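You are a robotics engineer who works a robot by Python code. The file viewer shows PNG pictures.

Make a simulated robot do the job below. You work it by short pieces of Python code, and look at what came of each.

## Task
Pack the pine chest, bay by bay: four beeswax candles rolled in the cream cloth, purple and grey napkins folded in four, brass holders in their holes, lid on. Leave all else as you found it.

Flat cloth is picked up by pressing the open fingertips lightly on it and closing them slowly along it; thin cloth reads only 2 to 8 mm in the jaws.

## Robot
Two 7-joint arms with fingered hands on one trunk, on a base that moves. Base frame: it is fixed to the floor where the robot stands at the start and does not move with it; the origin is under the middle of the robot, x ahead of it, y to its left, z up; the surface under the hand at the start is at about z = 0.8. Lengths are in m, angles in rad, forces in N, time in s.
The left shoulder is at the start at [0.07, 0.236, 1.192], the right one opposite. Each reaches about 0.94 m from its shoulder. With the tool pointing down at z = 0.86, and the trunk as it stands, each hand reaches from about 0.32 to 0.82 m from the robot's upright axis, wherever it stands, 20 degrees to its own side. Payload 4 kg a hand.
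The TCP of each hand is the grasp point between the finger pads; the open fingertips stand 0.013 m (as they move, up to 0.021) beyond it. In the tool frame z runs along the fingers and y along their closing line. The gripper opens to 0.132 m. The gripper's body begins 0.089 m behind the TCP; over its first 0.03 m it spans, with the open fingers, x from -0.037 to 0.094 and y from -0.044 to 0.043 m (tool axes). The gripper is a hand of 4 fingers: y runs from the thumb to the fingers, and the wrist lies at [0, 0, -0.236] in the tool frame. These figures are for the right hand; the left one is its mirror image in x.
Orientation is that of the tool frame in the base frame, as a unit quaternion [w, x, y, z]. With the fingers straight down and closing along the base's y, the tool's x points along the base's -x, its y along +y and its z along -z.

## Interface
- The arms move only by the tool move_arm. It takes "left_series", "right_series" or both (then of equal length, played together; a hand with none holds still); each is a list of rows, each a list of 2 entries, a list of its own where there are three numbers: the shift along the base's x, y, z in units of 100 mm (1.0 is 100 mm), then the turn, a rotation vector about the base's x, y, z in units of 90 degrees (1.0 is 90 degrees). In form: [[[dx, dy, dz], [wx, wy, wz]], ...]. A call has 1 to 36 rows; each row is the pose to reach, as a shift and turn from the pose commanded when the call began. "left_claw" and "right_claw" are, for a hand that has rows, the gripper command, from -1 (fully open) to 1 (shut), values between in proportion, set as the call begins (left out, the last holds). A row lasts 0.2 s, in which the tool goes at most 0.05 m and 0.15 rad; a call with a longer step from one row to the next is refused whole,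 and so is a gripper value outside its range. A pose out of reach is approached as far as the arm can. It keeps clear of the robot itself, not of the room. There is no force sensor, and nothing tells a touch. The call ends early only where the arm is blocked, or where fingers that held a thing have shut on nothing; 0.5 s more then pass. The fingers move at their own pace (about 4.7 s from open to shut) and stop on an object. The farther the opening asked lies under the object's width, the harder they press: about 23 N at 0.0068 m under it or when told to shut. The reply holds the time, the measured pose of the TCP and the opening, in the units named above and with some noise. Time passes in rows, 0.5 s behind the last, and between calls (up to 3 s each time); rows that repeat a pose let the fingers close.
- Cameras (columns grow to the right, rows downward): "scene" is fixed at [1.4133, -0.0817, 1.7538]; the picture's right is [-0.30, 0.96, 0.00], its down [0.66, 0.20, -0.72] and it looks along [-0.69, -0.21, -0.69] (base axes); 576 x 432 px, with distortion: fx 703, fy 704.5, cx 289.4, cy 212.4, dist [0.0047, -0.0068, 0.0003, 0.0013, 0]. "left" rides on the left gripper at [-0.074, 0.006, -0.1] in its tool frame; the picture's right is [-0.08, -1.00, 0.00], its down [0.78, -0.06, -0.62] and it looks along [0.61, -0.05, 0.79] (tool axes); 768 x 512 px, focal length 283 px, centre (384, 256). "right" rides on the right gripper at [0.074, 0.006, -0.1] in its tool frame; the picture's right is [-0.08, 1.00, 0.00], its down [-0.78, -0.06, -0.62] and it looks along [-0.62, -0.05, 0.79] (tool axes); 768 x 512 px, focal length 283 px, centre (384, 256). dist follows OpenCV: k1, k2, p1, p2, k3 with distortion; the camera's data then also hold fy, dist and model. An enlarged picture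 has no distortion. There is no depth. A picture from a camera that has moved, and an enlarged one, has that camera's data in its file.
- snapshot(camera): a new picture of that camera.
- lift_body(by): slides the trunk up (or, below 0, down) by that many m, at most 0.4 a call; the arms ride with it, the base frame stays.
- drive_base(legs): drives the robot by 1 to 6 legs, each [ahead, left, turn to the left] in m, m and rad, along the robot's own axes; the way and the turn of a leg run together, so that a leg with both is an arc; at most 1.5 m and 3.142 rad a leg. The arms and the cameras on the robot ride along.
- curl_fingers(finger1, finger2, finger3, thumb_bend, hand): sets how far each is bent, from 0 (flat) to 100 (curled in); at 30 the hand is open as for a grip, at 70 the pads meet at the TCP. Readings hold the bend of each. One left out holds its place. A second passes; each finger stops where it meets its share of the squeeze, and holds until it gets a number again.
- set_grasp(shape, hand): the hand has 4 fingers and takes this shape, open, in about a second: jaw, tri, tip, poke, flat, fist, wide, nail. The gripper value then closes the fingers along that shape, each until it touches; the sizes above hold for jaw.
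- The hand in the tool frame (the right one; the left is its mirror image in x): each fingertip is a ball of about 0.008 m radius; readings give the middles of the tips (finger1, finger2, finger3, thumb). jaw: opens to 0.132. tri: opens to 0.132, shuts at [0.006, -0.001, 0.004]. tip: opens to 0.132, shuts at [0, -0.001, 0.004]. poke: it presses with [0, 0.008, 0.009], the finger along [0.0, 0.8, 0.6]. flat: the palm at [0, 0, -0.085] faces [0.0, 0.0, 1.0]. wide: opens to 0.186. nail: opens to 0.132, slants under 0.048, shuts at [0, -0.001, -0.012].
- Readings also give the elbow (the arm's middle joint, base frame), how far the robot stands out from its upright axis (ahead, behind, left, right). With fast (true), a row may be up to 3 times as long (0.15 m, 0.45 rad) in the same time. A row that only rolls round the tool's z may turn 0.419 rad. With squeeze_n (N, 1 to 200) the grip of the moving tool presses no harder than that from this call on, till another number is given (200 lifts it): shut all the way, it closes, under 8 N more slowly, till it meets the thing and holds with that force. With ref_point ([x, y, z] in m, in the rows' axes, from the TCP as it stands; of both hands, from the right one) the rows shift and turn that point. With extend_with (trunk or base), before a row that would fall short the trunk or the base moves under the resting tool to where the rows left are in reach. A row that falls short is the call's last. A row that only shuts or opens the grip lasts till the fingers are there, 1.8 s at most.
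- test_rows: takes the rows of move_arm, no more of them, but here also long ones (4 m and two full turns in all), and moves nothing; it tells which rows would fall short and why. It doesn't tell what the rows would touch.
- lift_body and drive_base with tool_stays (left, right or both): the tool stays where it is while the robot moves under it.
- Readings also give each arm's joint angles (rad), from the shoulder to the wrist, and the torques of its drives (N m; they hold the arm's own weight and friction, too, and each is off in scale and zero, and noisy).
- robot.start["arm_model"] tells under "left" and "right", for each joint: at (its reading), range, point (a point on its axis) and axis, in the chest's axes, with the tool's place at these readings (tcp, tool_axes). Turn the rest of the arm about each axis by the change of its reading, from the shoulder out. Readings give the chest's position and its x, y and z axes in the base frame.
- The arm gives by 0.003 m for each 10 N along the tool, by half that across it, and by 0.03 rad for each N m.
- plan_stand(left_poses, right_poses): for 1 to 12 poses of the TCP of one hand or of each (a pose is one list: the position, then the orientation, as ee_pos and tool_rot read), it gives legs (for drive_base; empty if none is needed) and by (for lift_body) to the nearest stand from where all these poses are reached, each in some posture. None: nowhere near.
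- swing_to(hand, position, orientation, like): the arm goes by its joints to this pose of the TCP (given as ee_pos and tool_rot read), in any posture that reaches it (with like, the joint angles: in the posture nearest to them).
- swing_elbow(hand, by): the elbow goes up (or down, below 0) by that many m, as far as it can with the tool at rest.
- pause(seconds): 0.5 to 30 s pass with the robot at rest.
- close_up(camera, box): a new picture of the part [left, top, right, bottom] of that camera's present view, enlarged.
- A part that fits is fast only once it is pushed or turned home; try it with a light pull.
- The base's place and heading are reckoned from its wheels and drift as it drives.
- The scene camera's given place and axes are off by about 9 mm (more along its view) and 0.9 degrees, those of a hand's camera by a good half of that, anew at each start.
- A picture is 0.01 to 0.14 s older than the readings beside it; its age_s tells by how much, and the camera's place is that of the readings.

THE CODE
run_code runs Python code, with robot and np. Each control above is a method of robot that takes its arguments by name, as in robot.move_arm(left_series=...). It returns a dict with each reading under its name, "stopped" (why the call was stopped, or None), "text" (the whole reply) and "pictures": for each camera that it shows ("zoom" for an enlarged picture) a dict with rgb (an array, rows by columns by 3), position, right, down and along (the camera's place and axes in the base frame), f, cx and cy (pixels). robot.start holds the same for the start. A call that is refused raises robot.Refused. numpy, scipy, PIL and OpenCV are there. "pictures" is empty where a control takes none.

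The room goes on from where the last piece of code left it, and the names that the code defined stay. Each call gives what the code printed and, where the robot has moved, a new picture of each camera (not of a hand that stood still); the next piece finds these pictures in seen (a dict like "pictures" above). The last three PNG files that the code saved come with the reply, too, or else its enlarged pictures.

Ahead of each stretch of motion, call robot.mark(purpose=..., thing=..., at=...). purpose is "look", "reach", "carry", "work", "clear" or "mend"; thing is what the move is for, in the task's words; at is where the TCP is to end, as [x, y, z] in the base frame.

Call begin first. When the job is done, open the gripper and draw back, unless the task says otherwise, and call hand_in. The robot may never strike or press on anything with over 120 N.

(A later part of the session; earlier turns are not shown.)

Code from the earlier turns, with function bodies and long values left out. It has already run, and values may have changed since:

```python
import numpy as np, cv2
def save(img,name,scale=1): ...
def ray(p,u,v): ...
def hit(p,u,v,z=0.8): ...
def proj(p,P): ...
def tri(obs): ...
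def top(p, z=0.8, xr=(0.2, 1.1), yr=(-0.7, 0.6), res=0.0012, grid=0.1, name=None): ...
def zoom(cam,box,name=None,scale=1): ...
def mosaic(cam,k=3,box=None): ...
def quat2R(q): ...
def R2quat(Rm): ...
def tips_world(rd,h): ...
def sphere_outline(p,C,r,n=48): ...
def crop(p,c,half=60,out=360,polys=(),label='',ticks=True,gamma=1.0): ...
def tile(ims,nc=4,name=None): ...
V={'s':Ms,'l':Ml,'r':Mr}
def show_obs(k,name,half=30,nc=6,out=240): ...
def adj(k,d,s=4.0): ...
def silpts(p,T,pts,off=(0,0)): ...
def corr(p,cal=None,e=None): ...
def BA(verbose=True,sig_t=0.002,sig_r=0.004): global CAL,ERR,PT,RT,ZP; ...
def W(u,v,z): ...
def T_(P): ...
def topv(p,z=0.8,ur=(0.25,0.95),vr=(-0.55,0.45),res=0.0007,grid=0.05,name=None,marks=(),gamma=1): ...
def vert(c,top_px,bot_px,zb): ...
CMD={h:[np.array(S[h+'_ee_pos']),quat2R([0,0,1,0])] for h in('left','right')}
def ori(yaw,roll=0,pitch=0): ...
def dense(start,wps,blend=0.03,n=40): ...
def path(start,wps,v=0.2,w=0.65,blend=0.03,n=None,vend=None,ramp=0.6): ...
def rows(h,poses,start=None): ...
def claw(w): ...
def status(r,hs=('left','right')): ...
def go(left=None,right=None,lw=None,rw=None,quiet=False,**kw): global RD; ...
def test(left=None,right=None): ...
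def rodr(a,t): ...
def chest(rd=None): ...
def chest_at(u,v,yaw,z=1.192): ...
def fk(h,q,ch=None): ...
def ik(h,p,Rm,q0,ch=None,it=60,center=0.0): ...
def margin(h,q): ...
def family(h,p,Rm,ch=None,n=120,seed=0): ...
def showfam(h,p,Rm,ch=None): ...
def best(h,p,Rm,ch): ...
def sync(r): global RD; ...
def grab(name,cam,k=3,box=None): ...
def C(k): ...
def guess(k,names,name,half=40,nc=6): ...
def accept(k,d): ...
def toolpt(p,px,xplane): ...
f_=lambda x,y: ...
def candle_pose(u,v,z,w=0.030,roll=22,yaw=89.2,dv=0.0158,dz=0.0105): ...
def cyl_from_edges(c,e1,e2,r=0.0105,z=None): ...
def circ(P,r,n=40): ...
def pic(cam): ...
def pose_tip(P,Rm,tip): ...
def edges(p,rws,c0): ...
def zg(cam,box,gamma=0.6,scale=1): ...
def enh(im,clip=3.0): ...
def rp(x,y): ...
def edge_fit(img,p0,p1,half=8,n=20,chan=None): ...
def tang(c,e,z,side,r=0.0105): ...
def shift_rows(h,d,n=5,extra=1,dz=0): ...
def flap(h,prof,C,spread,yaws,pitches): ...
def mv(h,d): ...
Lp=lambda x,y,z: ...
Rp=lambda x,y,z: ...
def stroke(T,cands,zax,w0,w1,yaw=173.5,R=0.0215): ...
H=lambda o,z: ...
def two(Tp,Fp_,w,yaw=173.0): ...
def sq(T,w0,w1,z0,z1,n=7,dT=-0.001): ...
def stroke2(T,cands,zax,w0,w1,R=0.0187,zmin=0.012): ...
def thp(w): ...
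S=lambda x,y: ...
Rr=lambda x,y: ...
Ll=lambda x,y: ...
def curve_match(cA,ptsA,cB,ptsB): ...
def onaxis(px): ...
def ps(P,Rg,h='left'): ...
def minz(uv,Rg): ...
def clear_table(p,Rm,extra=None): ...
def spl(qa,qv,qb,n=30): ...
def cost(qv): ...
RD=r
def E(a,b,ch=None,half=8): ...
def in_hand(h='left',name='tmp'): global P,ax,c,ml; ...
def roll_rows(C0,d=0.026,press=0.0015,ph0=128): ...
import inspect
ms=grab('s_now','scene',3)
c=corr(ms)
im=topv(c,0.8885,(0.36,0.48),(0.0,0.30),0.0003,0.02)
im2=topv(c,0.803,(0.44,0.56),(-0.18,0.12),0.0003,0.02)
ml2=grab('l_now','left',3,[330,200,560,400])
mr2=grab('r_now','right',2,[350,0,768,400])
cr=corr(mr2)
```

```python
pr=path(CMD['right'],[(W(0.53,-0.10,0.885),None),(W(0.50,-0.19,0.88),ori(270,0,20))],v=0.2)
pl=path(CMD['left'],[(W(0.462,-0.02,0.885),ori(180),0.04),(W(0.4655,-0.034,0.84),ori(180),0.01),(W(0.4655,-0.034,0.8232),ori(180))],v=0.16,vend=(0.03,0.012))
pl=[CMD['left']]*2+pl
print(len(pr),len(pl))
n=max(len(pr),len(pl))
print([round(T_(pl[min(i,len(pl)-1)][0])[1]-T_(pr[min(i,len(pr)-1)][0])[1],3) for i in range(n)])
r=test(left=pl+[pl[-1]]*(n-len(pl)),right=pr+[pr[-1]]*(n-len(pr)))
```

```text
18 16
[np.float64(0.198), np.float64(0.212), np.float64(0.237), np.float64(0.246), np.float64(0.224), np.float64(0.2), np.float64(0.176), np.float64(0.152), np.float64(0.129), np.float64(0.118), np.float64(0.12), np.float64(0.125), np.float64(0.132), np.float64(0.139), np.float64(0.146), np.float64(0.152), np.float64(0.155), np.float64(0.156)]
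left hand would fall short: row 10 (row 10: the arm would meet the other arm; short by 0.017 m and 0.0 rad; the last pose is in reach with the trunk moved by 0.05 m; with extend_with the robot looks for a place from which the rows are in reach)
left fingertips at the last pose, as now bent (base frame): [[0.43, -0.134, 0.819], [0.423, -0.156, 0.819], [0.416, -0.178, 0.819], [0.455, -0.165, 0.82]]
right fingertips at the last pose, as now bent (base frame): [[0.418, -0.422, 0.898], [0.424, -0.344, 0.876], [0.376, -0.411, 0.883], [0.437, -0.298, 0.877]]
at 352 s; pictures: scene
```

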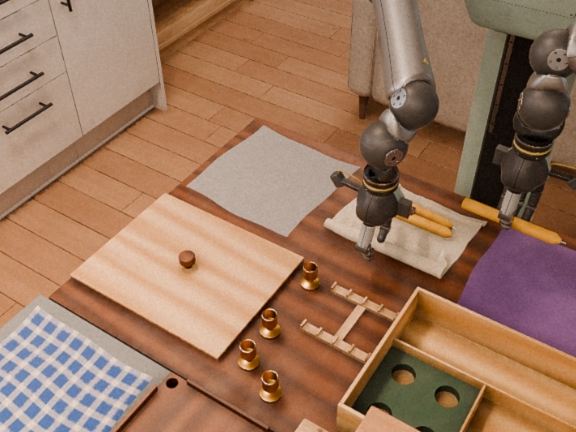

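```python
pr=path(CMD['right'],[(W(0.545,-0.08,0.88),ori(195,2,3)),(W(0.51,-0.195,0.885),ori(232,0,12)),(W(0.50,-0.20,0.88),ori(270,0,20))],v=0.2)
pl=path(CMD['left'],[(W(0.462,-0.02,0.885),ori(180),0.04),(W(0.4655,-0.034,0.84),ori(180),0.01),(W(0.4655,-0.034,0.8232),ori(180))],v=0.16,vend=(0.03,0.012))
pl=[CMD['left']]*2+pl
n=max(len(pr),len(pl))
print([float(round(T_(pl[min(i,len(pl)-1)][0])[1]-T_(pr[min(i,len(pr)-1)][0])[1],3)) for i in range(n)])
r=test(left=pl+[pl[-1]]*(n-len(pl)),right=pr+[pr[-1]]*(n-len(pr)))
if 'fall short' not in r['text']:
    robot.mark(purpose='carry',thing='beeswax candle onto the cream cloth',at=pl[-1][0].tolist())
    go(left=pl,right=pr)
    ms=grab('s_now','scene',3);c=corr(ms)
    save(topv(c,0.81,(0.28,0.66),(-0.24,0.2),0.0005,0.05),'a.png')
    save(zg('left',[234,0,534,400],0.7),'b.png')
    save(zg('right',[184,56,584,400],0.7),'c.png')
```

```text
[0.197, 0.207, 0.223, 0.232, 0.222, 0.212, 0.203, 0.193, 0.176, 0.166, 0.165, 0.164, 0.165, 0.165, 0.166, 0.166]
every row is in reach
left fingertips at the last pose, as now bent (base frame): [[0.43, -0.134, 0.819], [0.423, -0.156, 0.819], [0.416, -0.178, 0.819], [0.455, -0.165, 0.82]]
right fingertips at the last pose, as now bent (base frame): [[0.416, -0.432, 0.898], [0.421, -0.353, 0.876], [0.374, -0.421, 0.883], [0.434, -0.307, 0.877]]
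left uvz [ 0.465  -0.0334  0.8243] err mm [-0.5  0.6  1.1] deg [ 0.1 -0.1 -0. ] w 0.0152 bend [66.0, 65.0, 65.0, 66.0] q [ 1.75 -0.13 -2.1   1.16 -1.12  0.37 -0.3 ]
right uvz [ 0.5008 -0.2002  0.8801] err mm [ 0.8 -0.2  0.1] deg [-0.  -0.   0.1] w 0.03 bend [2.0, 61.0, 1.0, 61.0] q [ 1.94  0.7  -2.14  1.87 -1.05 -0.15 -1.96]
t 356.5 stopped None base [-0.1095, 0.0254, -0.226] chest z 1.1926
at 357 s; pictures: scene, right, left, a.png, b.png, c.png
```

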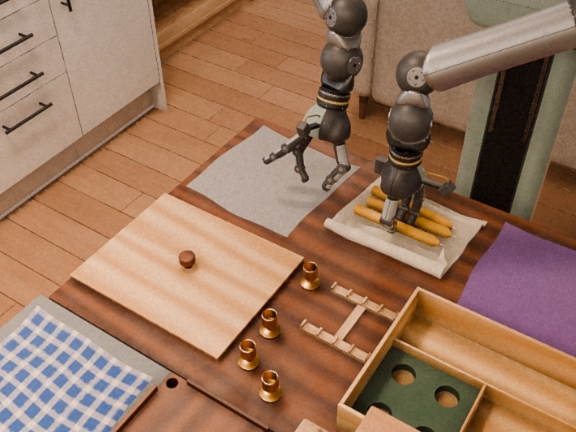

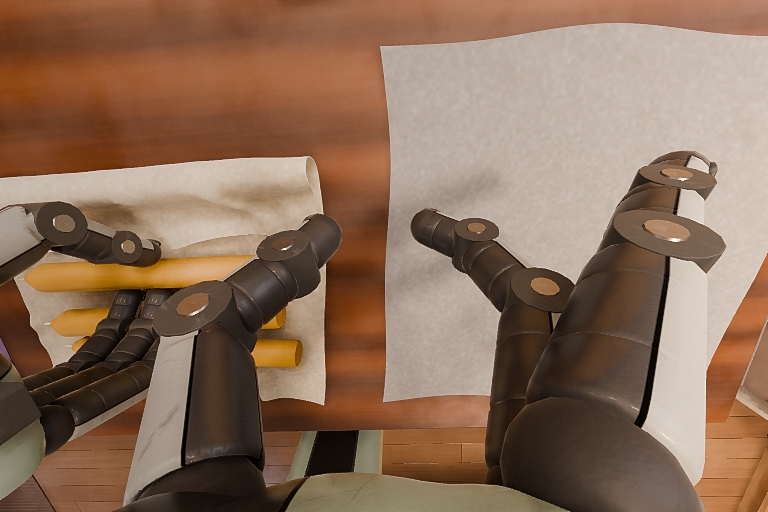

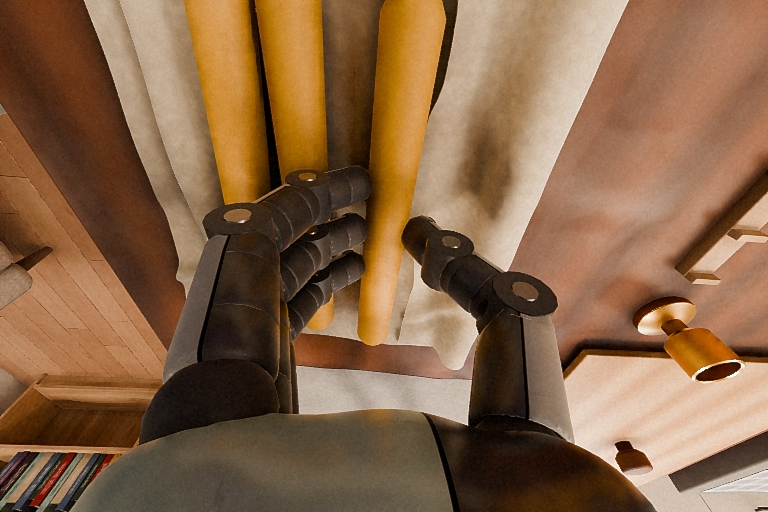

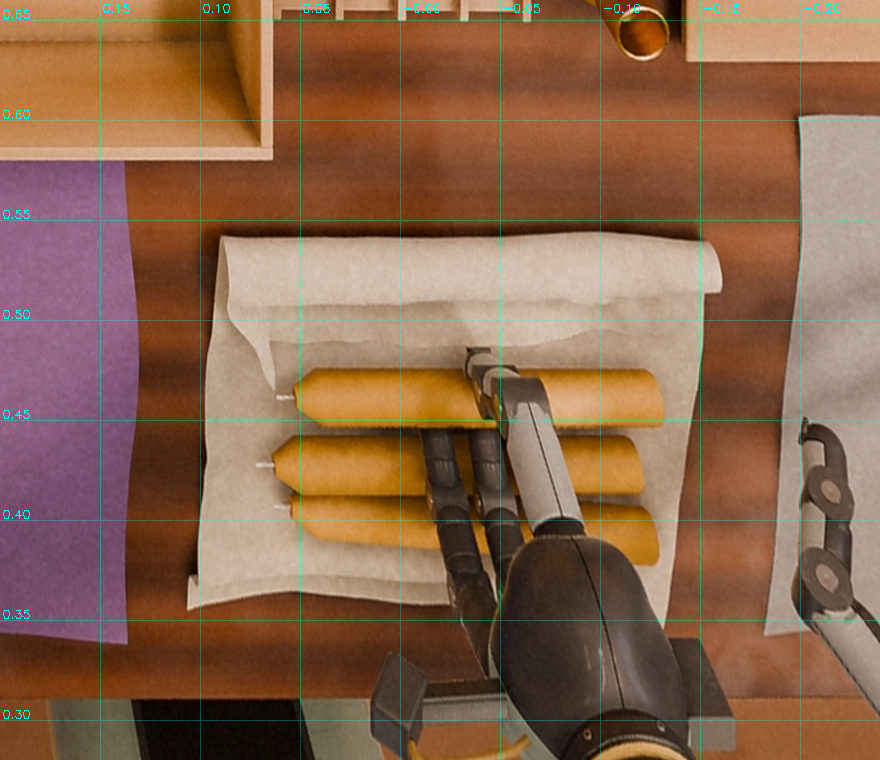

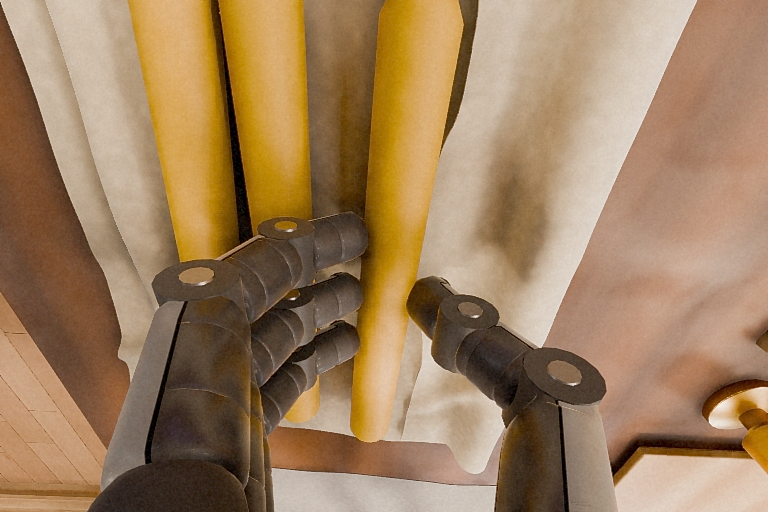

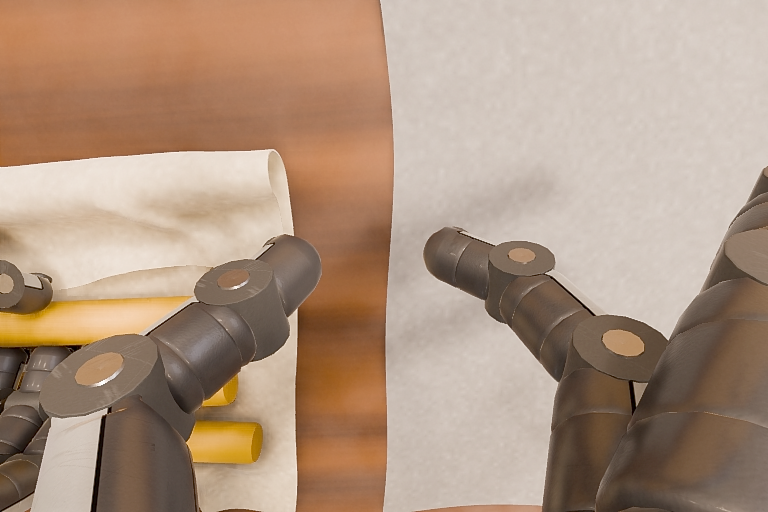

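```python
robot.mark(purpose='clear',thing='beeswax candle',at=W(0.4655,-0.034,0.845).tolist())
p0,R0=CMD['left']
go(left=[(p0,R0),(p0+[0,0,0.001],R0),(p0+[0,0,0.008],R0),(p0+[0,0,0.02],R0)],lw=0.023)
w=0.097
Pg=two((0.489,-0.036,0.842),0.840,w,yaw=180)
robot.mark(purpose='reach',thing='beeswax candles (gather into a row)',at=Pg[0].tolist())
pl=path(CMD['left'],[Pg],v=0.03,n=11)
go(left=pl,lw=w)
ms=grab('s_now','scene',3);c=corr(ms)
save(topv(c,0.8115,(0.28,0.60),(-0.2,0.16),0.0004,0.02),'a.png')
mr=grab('r_now','right',2,[0,120,384,440]);cr=corr(mr)
save(topv(cr,0.8115,(0.30,0.58),(-0.2,0.16),0.0004,0.02),'b.png')
print([T_(t).round(4) for t in tips_world(RD,'left')])
```

```text
left uvz [ 0.4648 -0.0333  0.8443] err mm [-0.7  0.7  1.1] deg [-0.1 -0.1 -0. ] w 0.0216 bend [63.0, 63.0, 63.0, 64.0] q [ 1.78 -0.12 -2.08  1.18 -1.15  0.39 -0.3 ]
t 358.6 stopped None base [-0.1095, 0.0254, -0.226] chest z 1.1925
left uvz [ 0.4312 -0.0353  0.8457] err mm [-0.1  0.7  0.6] deg [ 0.1  0.  -0. ] w 0.0944 bend [41.0, 41.0, 41.0, 42.0] q [ 1.79 -0.07 -2.02  1.34 -1.16  0.31 -0.2 ]
t 362.4 stopped None base [-0.1095, 0.0254, -0.226] chest z 1.1926
[array([ 0.3751, -0.0126,  0.8399]), array([ 0.3752, -0.0351,  0.8399]), array([ 0.3755, -0.058 ,  0.8403]), array([ 0.4894, -0.036 ,  0.8425])]
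at 362 s; pictures: scene, left, a.png, b.png
```

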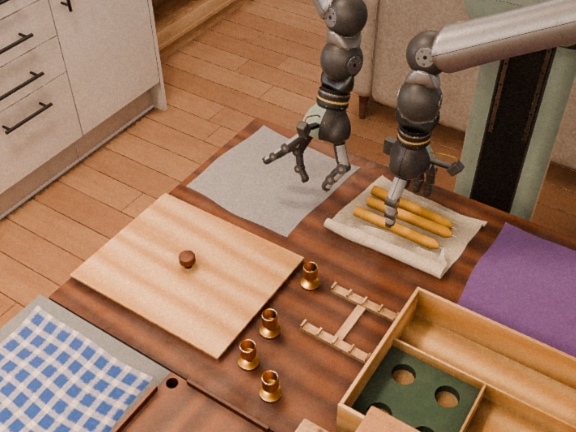

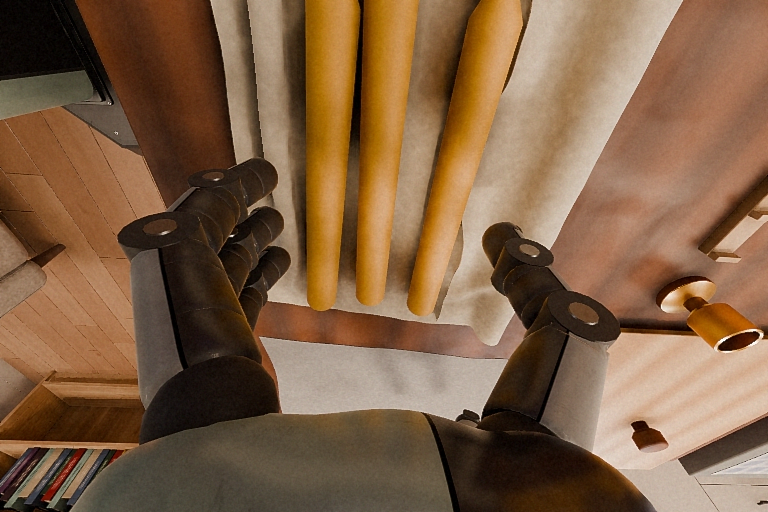

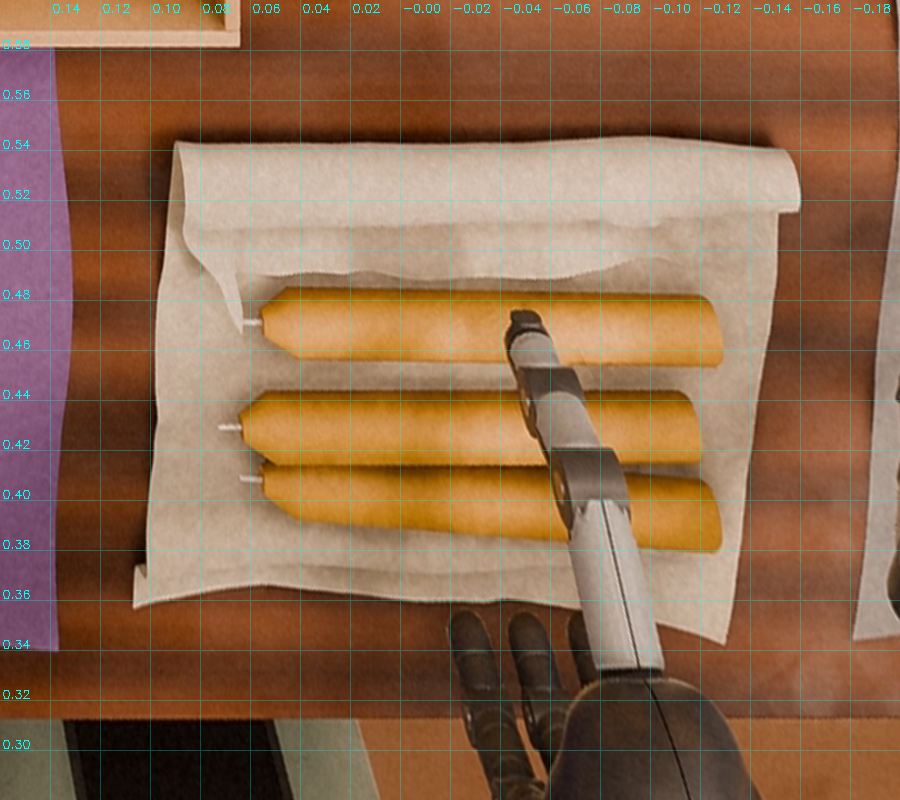

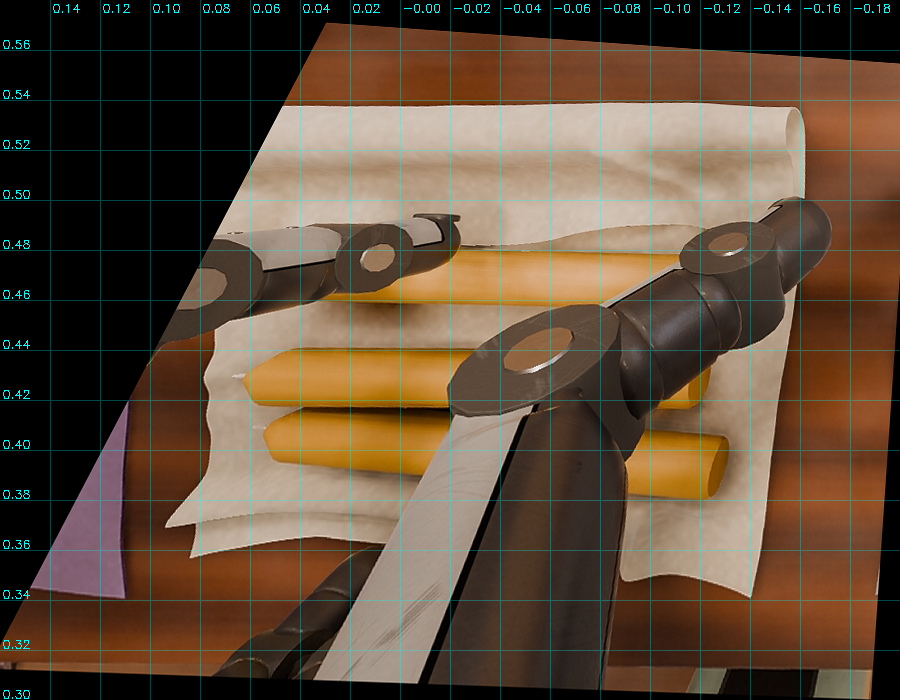

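```python
Pg=two((0.4895,-0.036,0.8175),0.8145,0.0944,yaw=180)
robot.mark(purpose='work',thing='beeswax candles (gather into a row)',at=two((0.4895,-0.036,0.8175),0.815,0.062,yaw=180)[0].tolist())
go(left=path(CMD['left'],[Pg],v=0.05),quiet=True)
print([T_(t).round(4) for t in tips_world(RD,'left')])
ws=np.linspace(0.0944,0.063,7)[1:]
pl=[two((0.4895,-0.036,0.8175),0.815,w_,yaw=180) for w_ in ws]
go(left=pl+[pl[-1]],lw=0.064,squeeze_n=4)
print([T_(t).round(4) for t in tips_world(RD,'left')])
ms=grab('s_now','scene',3);c=corr(ms)
save(topv(c,0.8115,(0.28,0.60),(-0.2,0.16),0.0004,0.02),'a.png')
```

```text
[array([ 0.3768, -0.0128,  0.815 ]), array([ 0.3769, -0.0353,  0.8151]), array([ 0.3772, -0.0582,  0.8155]), array([ 0.4911, -0.0362,  0.8187])]
left uvz [ 0.4491 -0.0354  0.8217] err mm [0.4 0.6 1.4] deg [-0.  -0.1 -0. ] w 0.062 bend [51.0, 51.0, 52.0, 51.0] q [ 1.74 -0.1  -2.06  1.24 -1.13  0.31 -0.25]
t 365.5 stopped None base [-0.1095, 0.0254, -0.226] chest z 1.1926
[array([ 0.4098, -0.012 ,  0.817 ]), array([ 0.4102, -0.0351,  0.8162]), array([ 0.4116, -0.0584,  0.8165]), array([ 0.4898, -0.0355,  0.8186])]
at 366 s; pictures: scene, left, a.png
```

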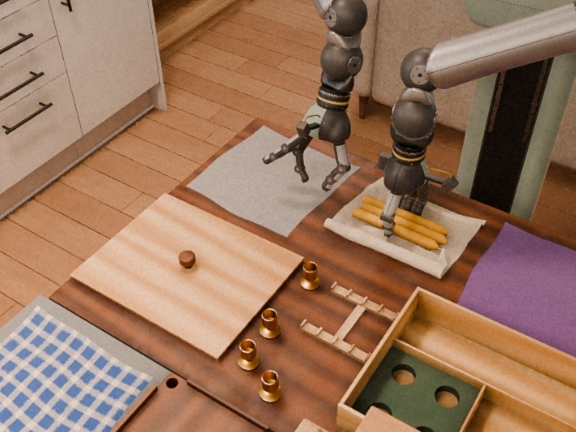

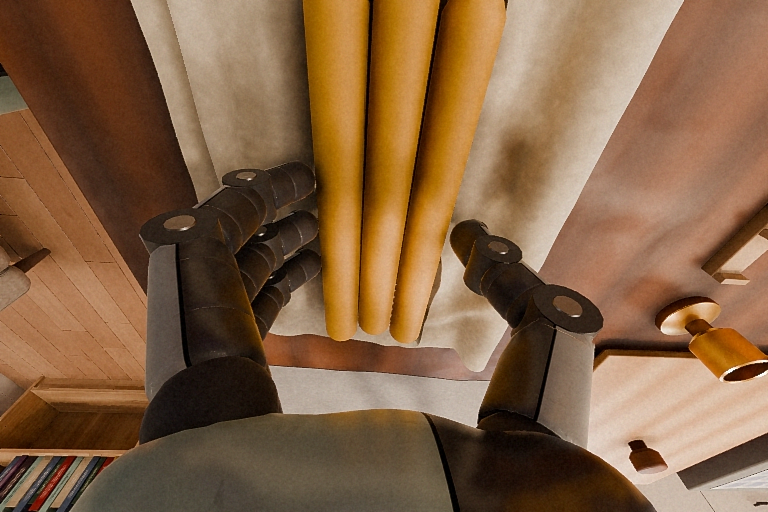

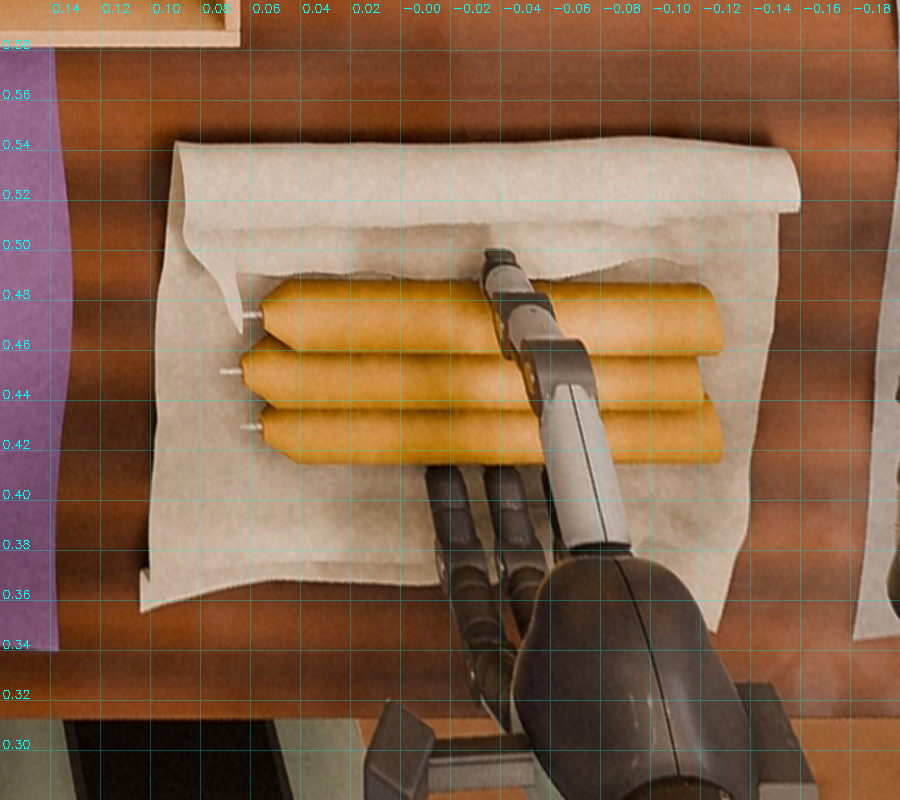

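```python
p0,R0=CMD['left']
tgt=(W(0.497,0.075,0.865),ori(90,0,-20))
pl=path(CMD['left'],[(p0+[0,0,0.04],R0,0.015),(W(0.475,0.04,0.875),ori(135,0,-10)),tgt],v=0.12)
pl=[(p0,R0)]+pl
r=test(left=pl)
if 'fall short' not in r['text']:
    robot.mark(purpose='clear',thing='beeswax candles',at=(p0+[0,0,0.04]).tolist())
    go(left=pl,lw=0.07,squeeze_n=12)
    ms=grab('s_now','scene',3);c=corr(ms)
    save(topv(c,0.8115,(0.28,0.60),(-0.2,0.16),0.0004,0.02),'a.png')
    ml=grab('l_now','left',2,[184,56,584,400]);cl=corr(ml)
    save(ml['rgb'],'b.png')
```

```text
every row is in reach
left fingertips at the last pose, as now bent (base frame): [[0.532, -0.032, 0.869], [0.511, -0.026, 0.861], [0.49, -0.021, 0.853], [0.489, -0.104, 0.862]]
left uvz [0.4967 0.0762 0.866 ] err mm [-0.3  1.2  1. ] deg [-0.1 -0.1 -0. ] w 0.0688 bend [49.0, 49.0, 49.0, 49.0] q [ 1.94  0.2  -2.19  1.68 -0.94 -0.04 -1.74]
t 370.6 stopped None base [-0.1095, 0.0254, -0.226] chest z 1.1918
at 371 s; pictures: scene, left, a.png, b.png
```

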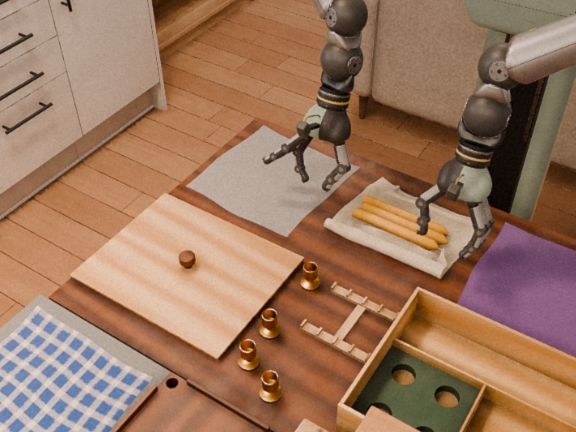

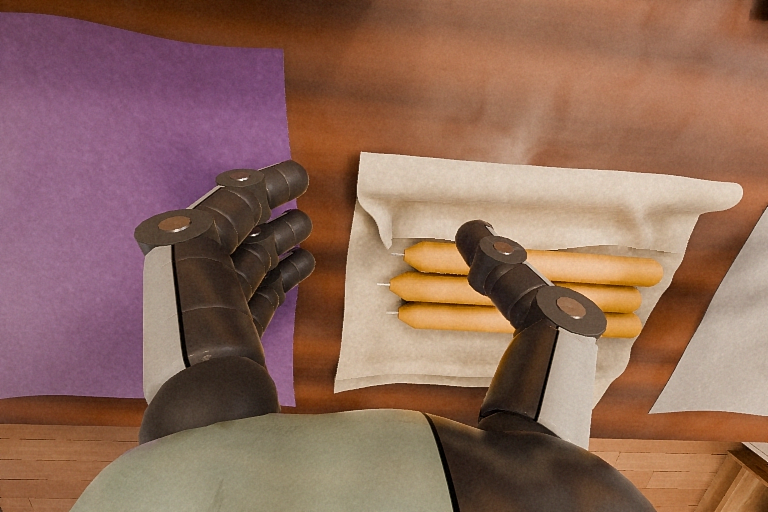

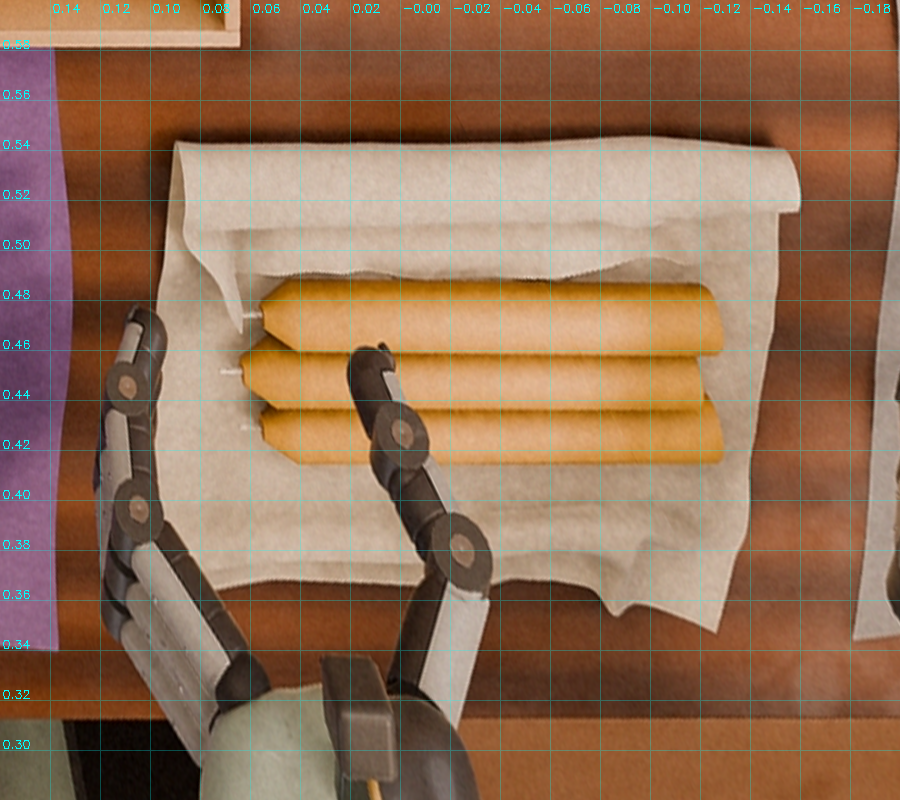

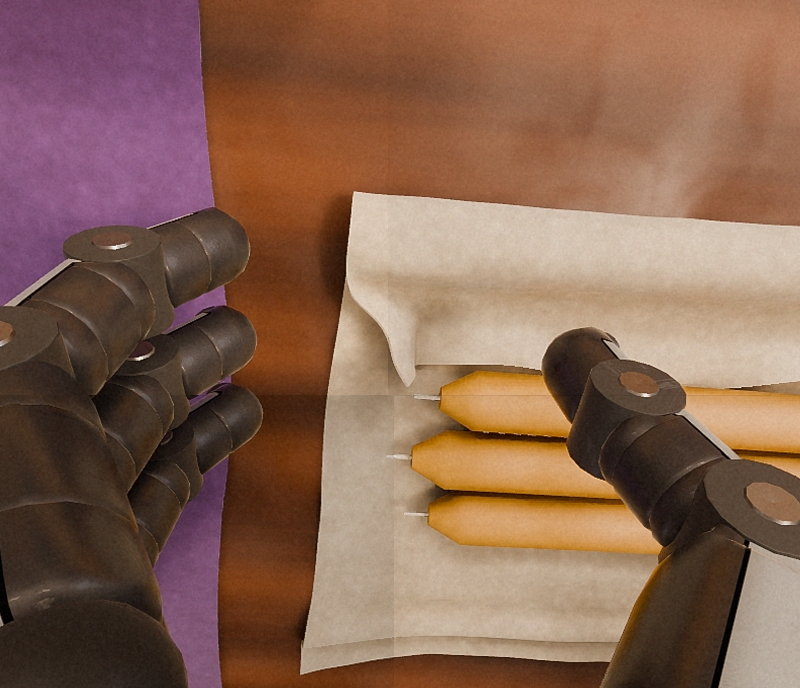

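```python
def pick(c,uv,z):  # pixel in camera c of a point seen at uv in a top view at height z
    return proj(c,W(uv[0],uv[1],z))
save(np.hstack([topv(cl,0.81,(0.44,0.55),(0.02,0.12),0.0002,0.01),topv(c,0.81,(0.44,0.55),(0.02,0.12),0.0002,0.01)]),'a.png')
ml2=grab('l_now2','left',5,[590,170,760,300]);cl2=corr(ml2)
mr=grab('r_now','right',4,[190,140,370,320]);cr=corr(mr)
save(np.hstack([topv(cl2,0.803,(0.44,0.55),(-0.18,-0.08),0.0002,0.01,gamma=1.5),topv(c,0.803,(0.44,0.55),(-0.18,-0.08),0.0002,0.01,gamma=1.5),topv(cr,0.803,(0.44,0.55),(-0.18,-0.08),0.0002,0.01,gamma=1.5)]),'b.png')
save(ml2['rgb'],'c.png')
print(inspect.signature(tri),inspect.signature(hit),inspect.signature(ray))
```

```text
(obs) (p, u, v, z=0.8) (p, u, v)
at 371 s; pictures: a.png, b.png, c.png
```

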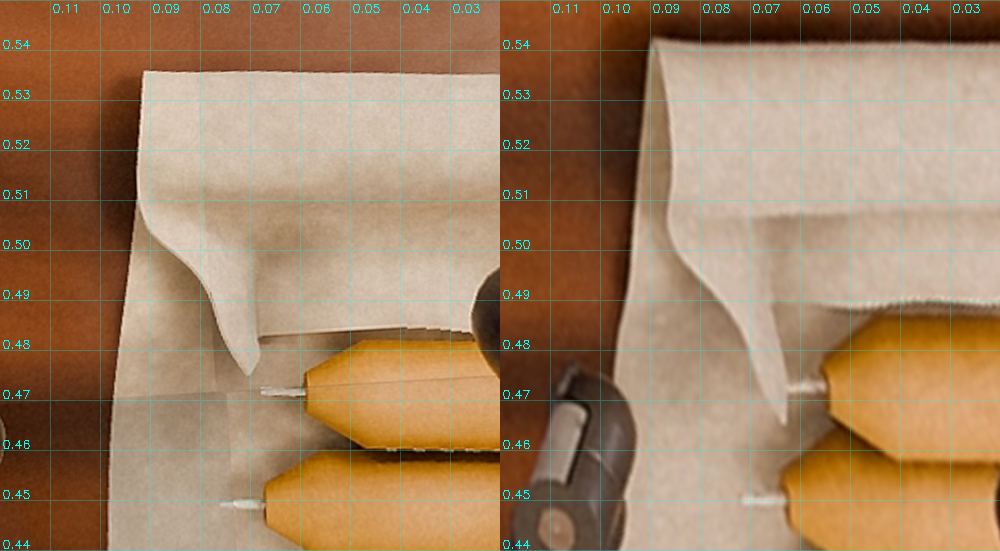

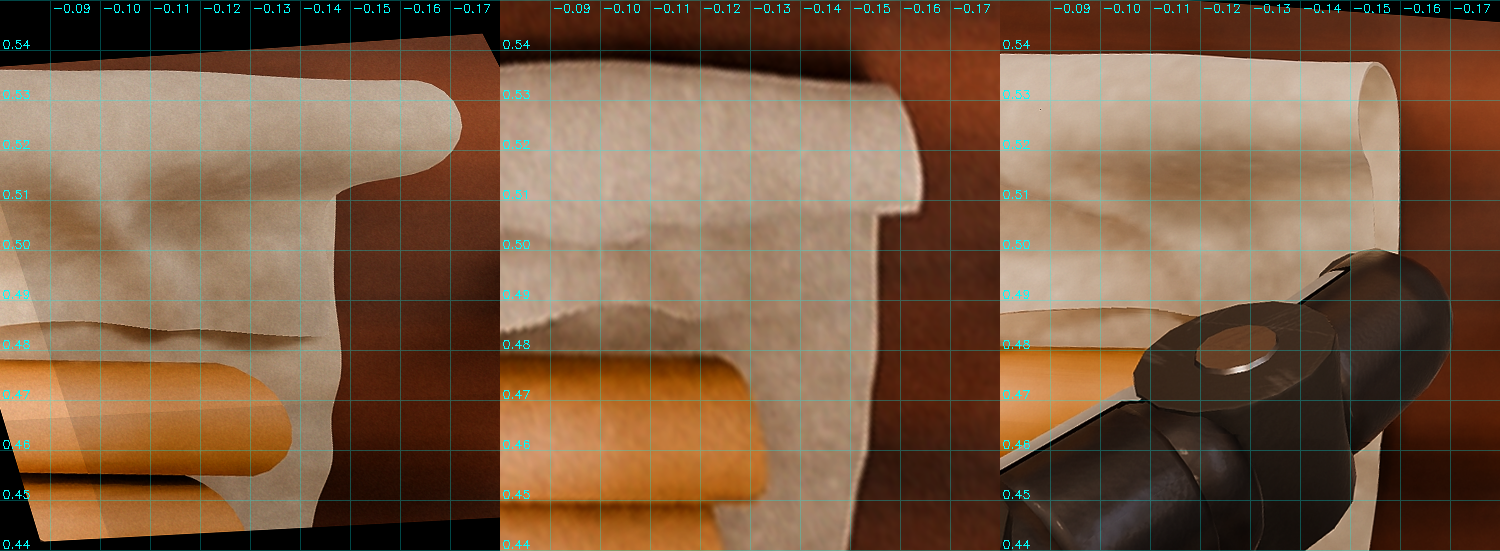

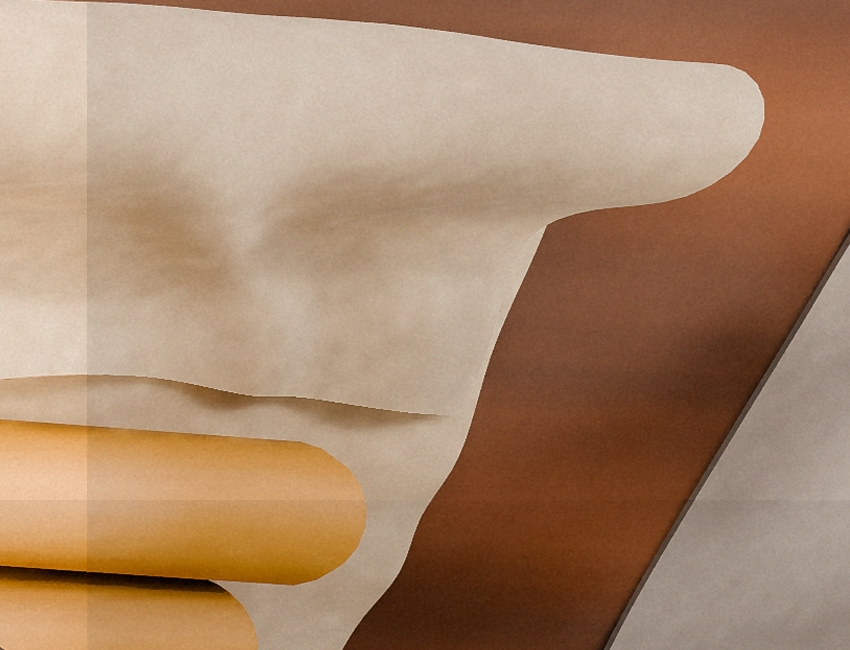

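```python
def tri2(pairs,z):
    obs=[(cc,*proj(cc,W(a,b,z))) for cc,(a,b) in pairs]
    return tri(obs)
r_=tri2([(cl,(0.4748,0.070)),(c,(0.465,0.063))],0.81);print(r_)
print(T_(r_[0] if isinstance(r_,tuple) else r_))
r_=tri2([(cl,(0.493,0.0785)),(c,(0.487,0.073))],0.81);print(T_(r_[0] if isinstance(r_,tuple) else r_))
r_=tri2([(cl,(0.472,0.068)),(c,(0.4728,0.0628))],0.81);print('wick',T_(r_[0] if isinstance(r_,tuple) else r_))
print(T_(cl['position']),T_(c['position']))
save(zg('left',[340,170,440,270],1.2),'a.png')
```

```text
(array([ 0.4806, -0.0657,  0.826 ]), [0.0018729780649402068, 0.001872978064940227])
[0.4801 0.0693 0.826 ]
[0.4954 0.0771 0.8193]
wick [0.473  0.0656 0.811 ]
[0.5294 0.0826 0.9939] [1.3932 0.323  1.7619]
at 371 s; pictures: a.png
```

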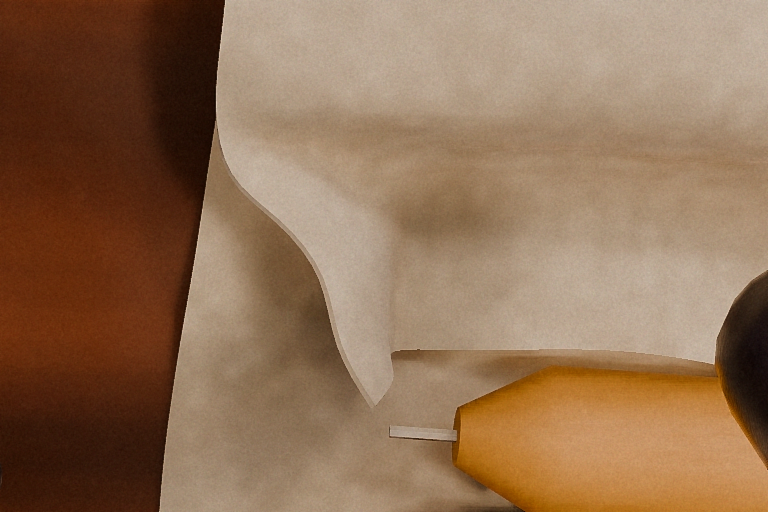

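```python
RL=ori(90,0,-20);RR=ori(270,0,20)
PL=W(0.4925,0.0745,0.8165);PR=W(0.4955,-0.1205,0.8152)
robot.mark(purpose='reach',thing='cream cloth, far flap corners',at=PL.tolist())
RD=robot.set_grasp(shape='tip',hand='left')
pl=path(CMD['left'],[(PL+[0,0,0.018],RL)],v=0.02,n=17)
pr=path(CMD['right'],[(W(0.497,-0.135,0.865),RR),(PR+[0,0,0.018],RR)],v=0.06,n=17)
r=test(left=pl,right=pr)
if 'fall short' not in r['text']:
    go(left=pl,right=pr,lw=0.033,rw=0.028)
    print([T_(t).round(4) for t in tips_world(RD,'left')],[T_(t).round(4) for t in tips_world(RD,'right')])
    ml=grab('l_now','left',3,[260,130,510,320]);cl=corr(ml)
    mr=grab('r_now','right',3,[260,130,510,320]);cr=corr(mr)
    save(np.hstack([ml['rgb'],mr['rgb']]),'a.png')
    save(np.hstack([topv(cl,0.803,(0.44,0.55),(0.02,0.12),0.0002,0.01),topv(cr,0.803,(0.44,0.55),(-0.18,-0.08),0.0002,0.01)]),'b.png')
```

```text
every row is in reach
left fingertips at the last pose, as now bent (base frame): [[0.539, 0.026, 0.852], [0.516, 0.007, 0.831], [0.498, 0.035, 0.834], [0.475, -0.134, 0.832]]
right fingertips at the last pose, as now bent (base frame): [[0.433, -0.354, 0.851], [0.439, -0.276, 0.829], [0.391, -0.343, 0.836], [0.452, -0.229, 0.83]]
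left uvz [0.4925 0.0758 0.8357] err mm [-0.   1.3  1.2] deg [-0.1 -0.1 -0. ] w 0.0344 bend [1.0, 60.0, 2.0, 60.0] q [ 1.86  0.21 -2.17  1.66 -0.95 -0.12 -1.76]
right uvz [ 0.496  -0.1203  0.834 ] err mm [0.5 0.2 0.8] deg [-0.1 -0.1  0.1] w 0.0284 bend [3.0, 62.0, 1.0, 62.0] q [ 1.81  0.48 -2.1   1.79 -1.03 -0.22 -1.82]
t 377.9 stopped None base [-0.1095, 0.0254, -0.226] chest z 1.1917
[array([0.5106, 0.1772, 0.8545]), array([0.4947, 0.0999, 0.8307]), array([0.4671, 0.1765, 0.8368]), array([0.4932, 0.0499, 0.8328])] [array([ 0.5148, -0.2205,  0.8513]), array([ 0.4977, -0.1424,  0.8293]), array([ 0.4712, -0.2219,  0.8369]), array([ 0.4972, -0.0963,  0.8295])]
at 378 s; pictures: scene, right, left, a.png, b.png
```

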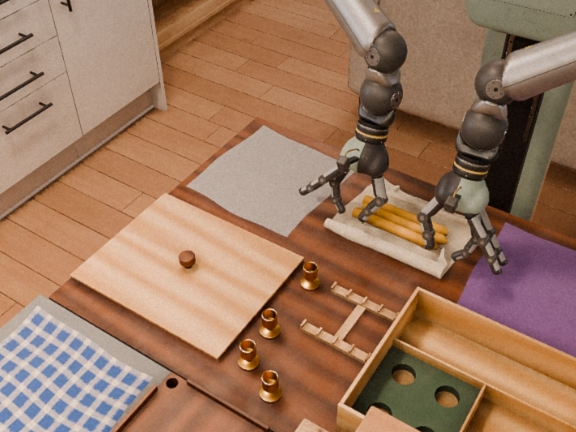

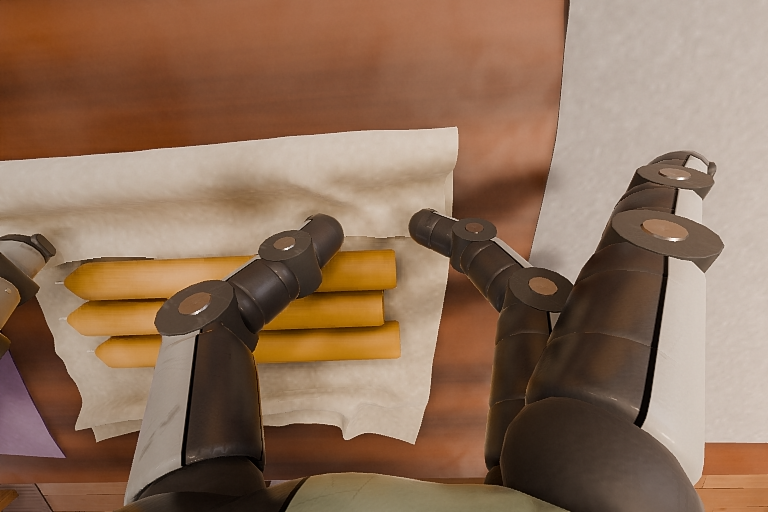

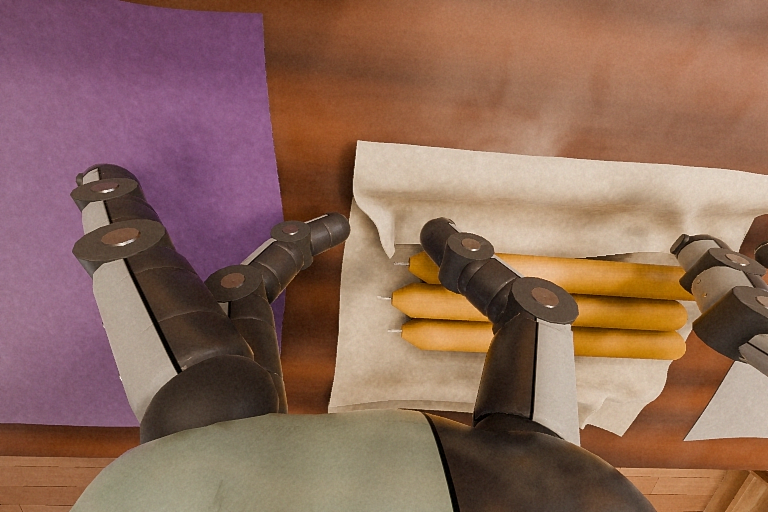

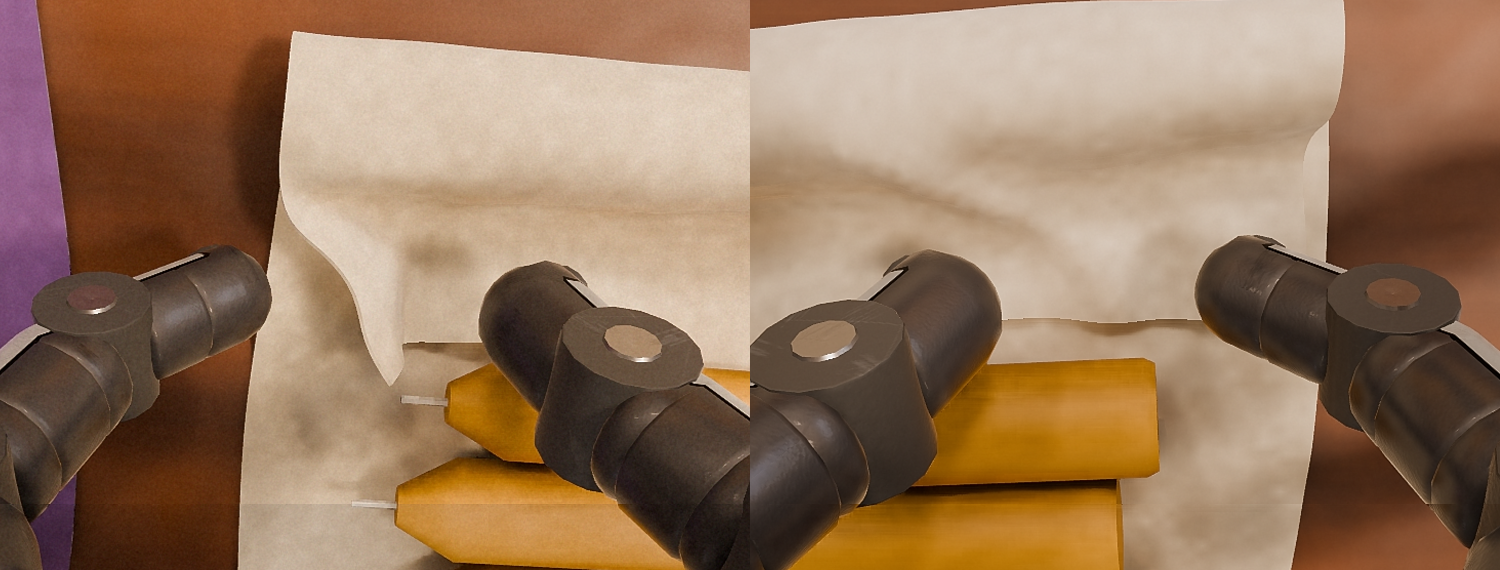

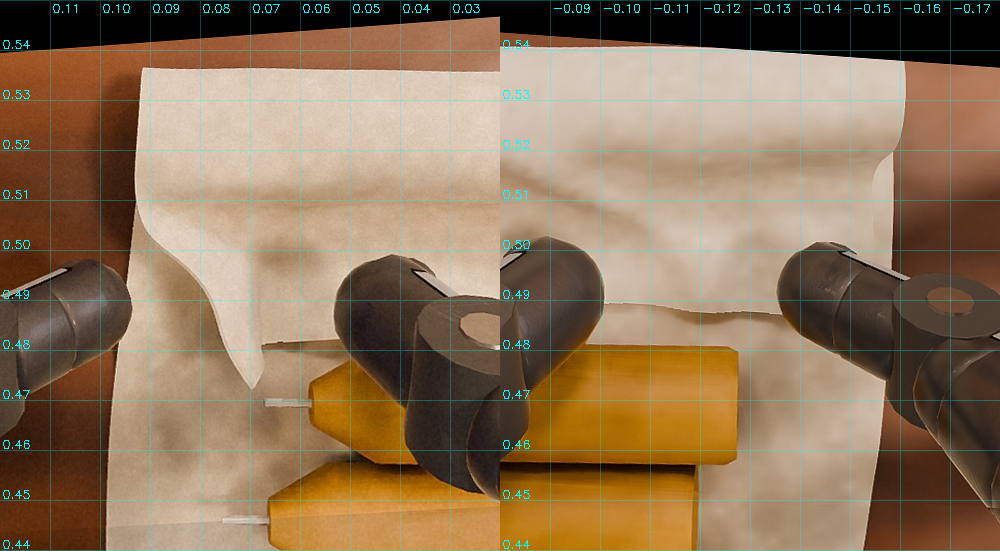

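```python
RL=ori(90,0,-8);RR=ori(270,0,8)
PL=W(0.4932,0.074,0.8162);PR=W(0.4982,-0.1225,0.8152)
pl=path(CMD['left'],[(PL,RL)],v=0.04);pr=path(CMD['right'],[(PR,RR)],v=0.04,n=len(pl))
r=test(left=pl,right=pr)
if 'fall short' not in r['text']:
    go(left=pl,right=pr)
    print([T_(t).round(4) for t in tips_world(RD,'left')],[T_(t).round(4) for t in tips_world(RD,'right')])
    robot.mark(purpose='work',thing='cream cloth, far flap',at=(PL+[0,0,0.02]).tolist())
    pl=shift_rows('left',-0.007,n=5,extra=2);pr=shift_rows('right',-0.013,n=5,extra=2)
    pl+=path(pl[-1],[(pl[-1][0]+W(0.004,0.003,0.02),RL)],v=0.04,n=5);pr+=path(pr[-1],[(pr[-1][0]+W(0.002,-0.003,0.02),RR)],v=0.04,n=5)
    go(left=pl,right=pr,lw=0,rw=0,squeeze_n=12)
    print([T_(t).round(4) for t in tips_world(RD,'left')],[T_(t).round(4) for t in tips_world(RD,'right')])
    ml=grab('l_now','left',3,[260,130,510,320]);cl=corr(ml)
    mr=grab('r_now','right',3,[260,130,510,320]);cr=corr(mr)
    save(np.hstack([ml['rgb'],mr['rgb']]),'a.png')
    save(zg('scene',[315,160,495,295],0.8,1.3),'b.png')
```

```text
every row is in reach
left fingertips at the last pose, as now bent (base frame): [[0.543, 0.028, 0.832], [0.502, -0.041, 0.812], [0.499, 0.039, 0.824], [0.488, -0.089, 0.814]]
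right fingertips at the last pose, as now bent (base frame): [[0.439, -0.358, 0.829], [0.44, -0.277, 0.811], [0.394, -0.346, 0.824], [0.453, -0.233, 0.812]]
left uvz [0.4935 0.0741 0.8173] err mm [0.3 0.1 1.1] deg [-0.1  0.1  0.1] w 0.0344 bend [1.0, 60.0, 2.0, 60.0] q [ 1.8   0.14 -2.17  1.43 -1.    0.17 -1.89]
right uvz [ 0.4985 -0.1223  0.816 ] err mm [0.3 0.2 0.8] deg [-0.1  0.2  0.1] w 0.0284 bend [3.0, 62.0, 1.0, 62.0] q [ 1.77  0.42 -2.09  1.56 -1.08  0.05 -1.95]
t 379.5 stopped None base [-0.1095, 0.0254, -0.226] chest z 1.1917
[array([0.515 , 0.1755, 0.8319]), array([0.4946, 0.0982, 0.812 ]), array([0.4688, 0.1748, 0.8238]), array([0.4937, 0.0482, 0.8143])] [array([ 0.5206, -0.2226,  0.8289]), array([ 0.4992, -0.1444,  0.8111]), array([ 0.4749, -0.224 ,  0.8242]), array([ 0.4988, -0.0983,  0.8114])]
left uvz [0.4972 0.0702 0.8373] err mm [0.  0.2 1.1] deg [-0.   0.   0.1] w 0.0 bend [10.0, 70.0, 13.0, 70.0] q [ 1.83  0.14 -2.15  1.43 -1.02  0.2  -1.89]
right uvz [ 0.5002 -0.1122  0.8364] err mm [-0.   0.3  1.2] deg [-0.1  0.2 -0. ] w 0.0 bend [8.0, 70.0, 10.0, 70.0] q [ 1.8   0.4  -2.07  1.56 -1.11  0.08 -1.93]
t 382.4 stopped None base [-0.1095, 0.0254, -0.226] chest z 1.1917
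[array([0.5193, 0.1646, 0.8453]), array([0.4979, 0.0772, 0.8307]), array([0.4743, 0.161 , 0.8375]), array([0.4986, 0.0623, 0.8326])] [array([ 0.5219, -0.2078,  0.847 ]), array([ 0.5007, -0.1191,  0.8303]), array([ 0.4759, -0.2059,  0.8381]), array([ 0.5006, -0.1056,  0.8322])]
at 382 s; pictures: scene, right, left, a.png, b.png
```

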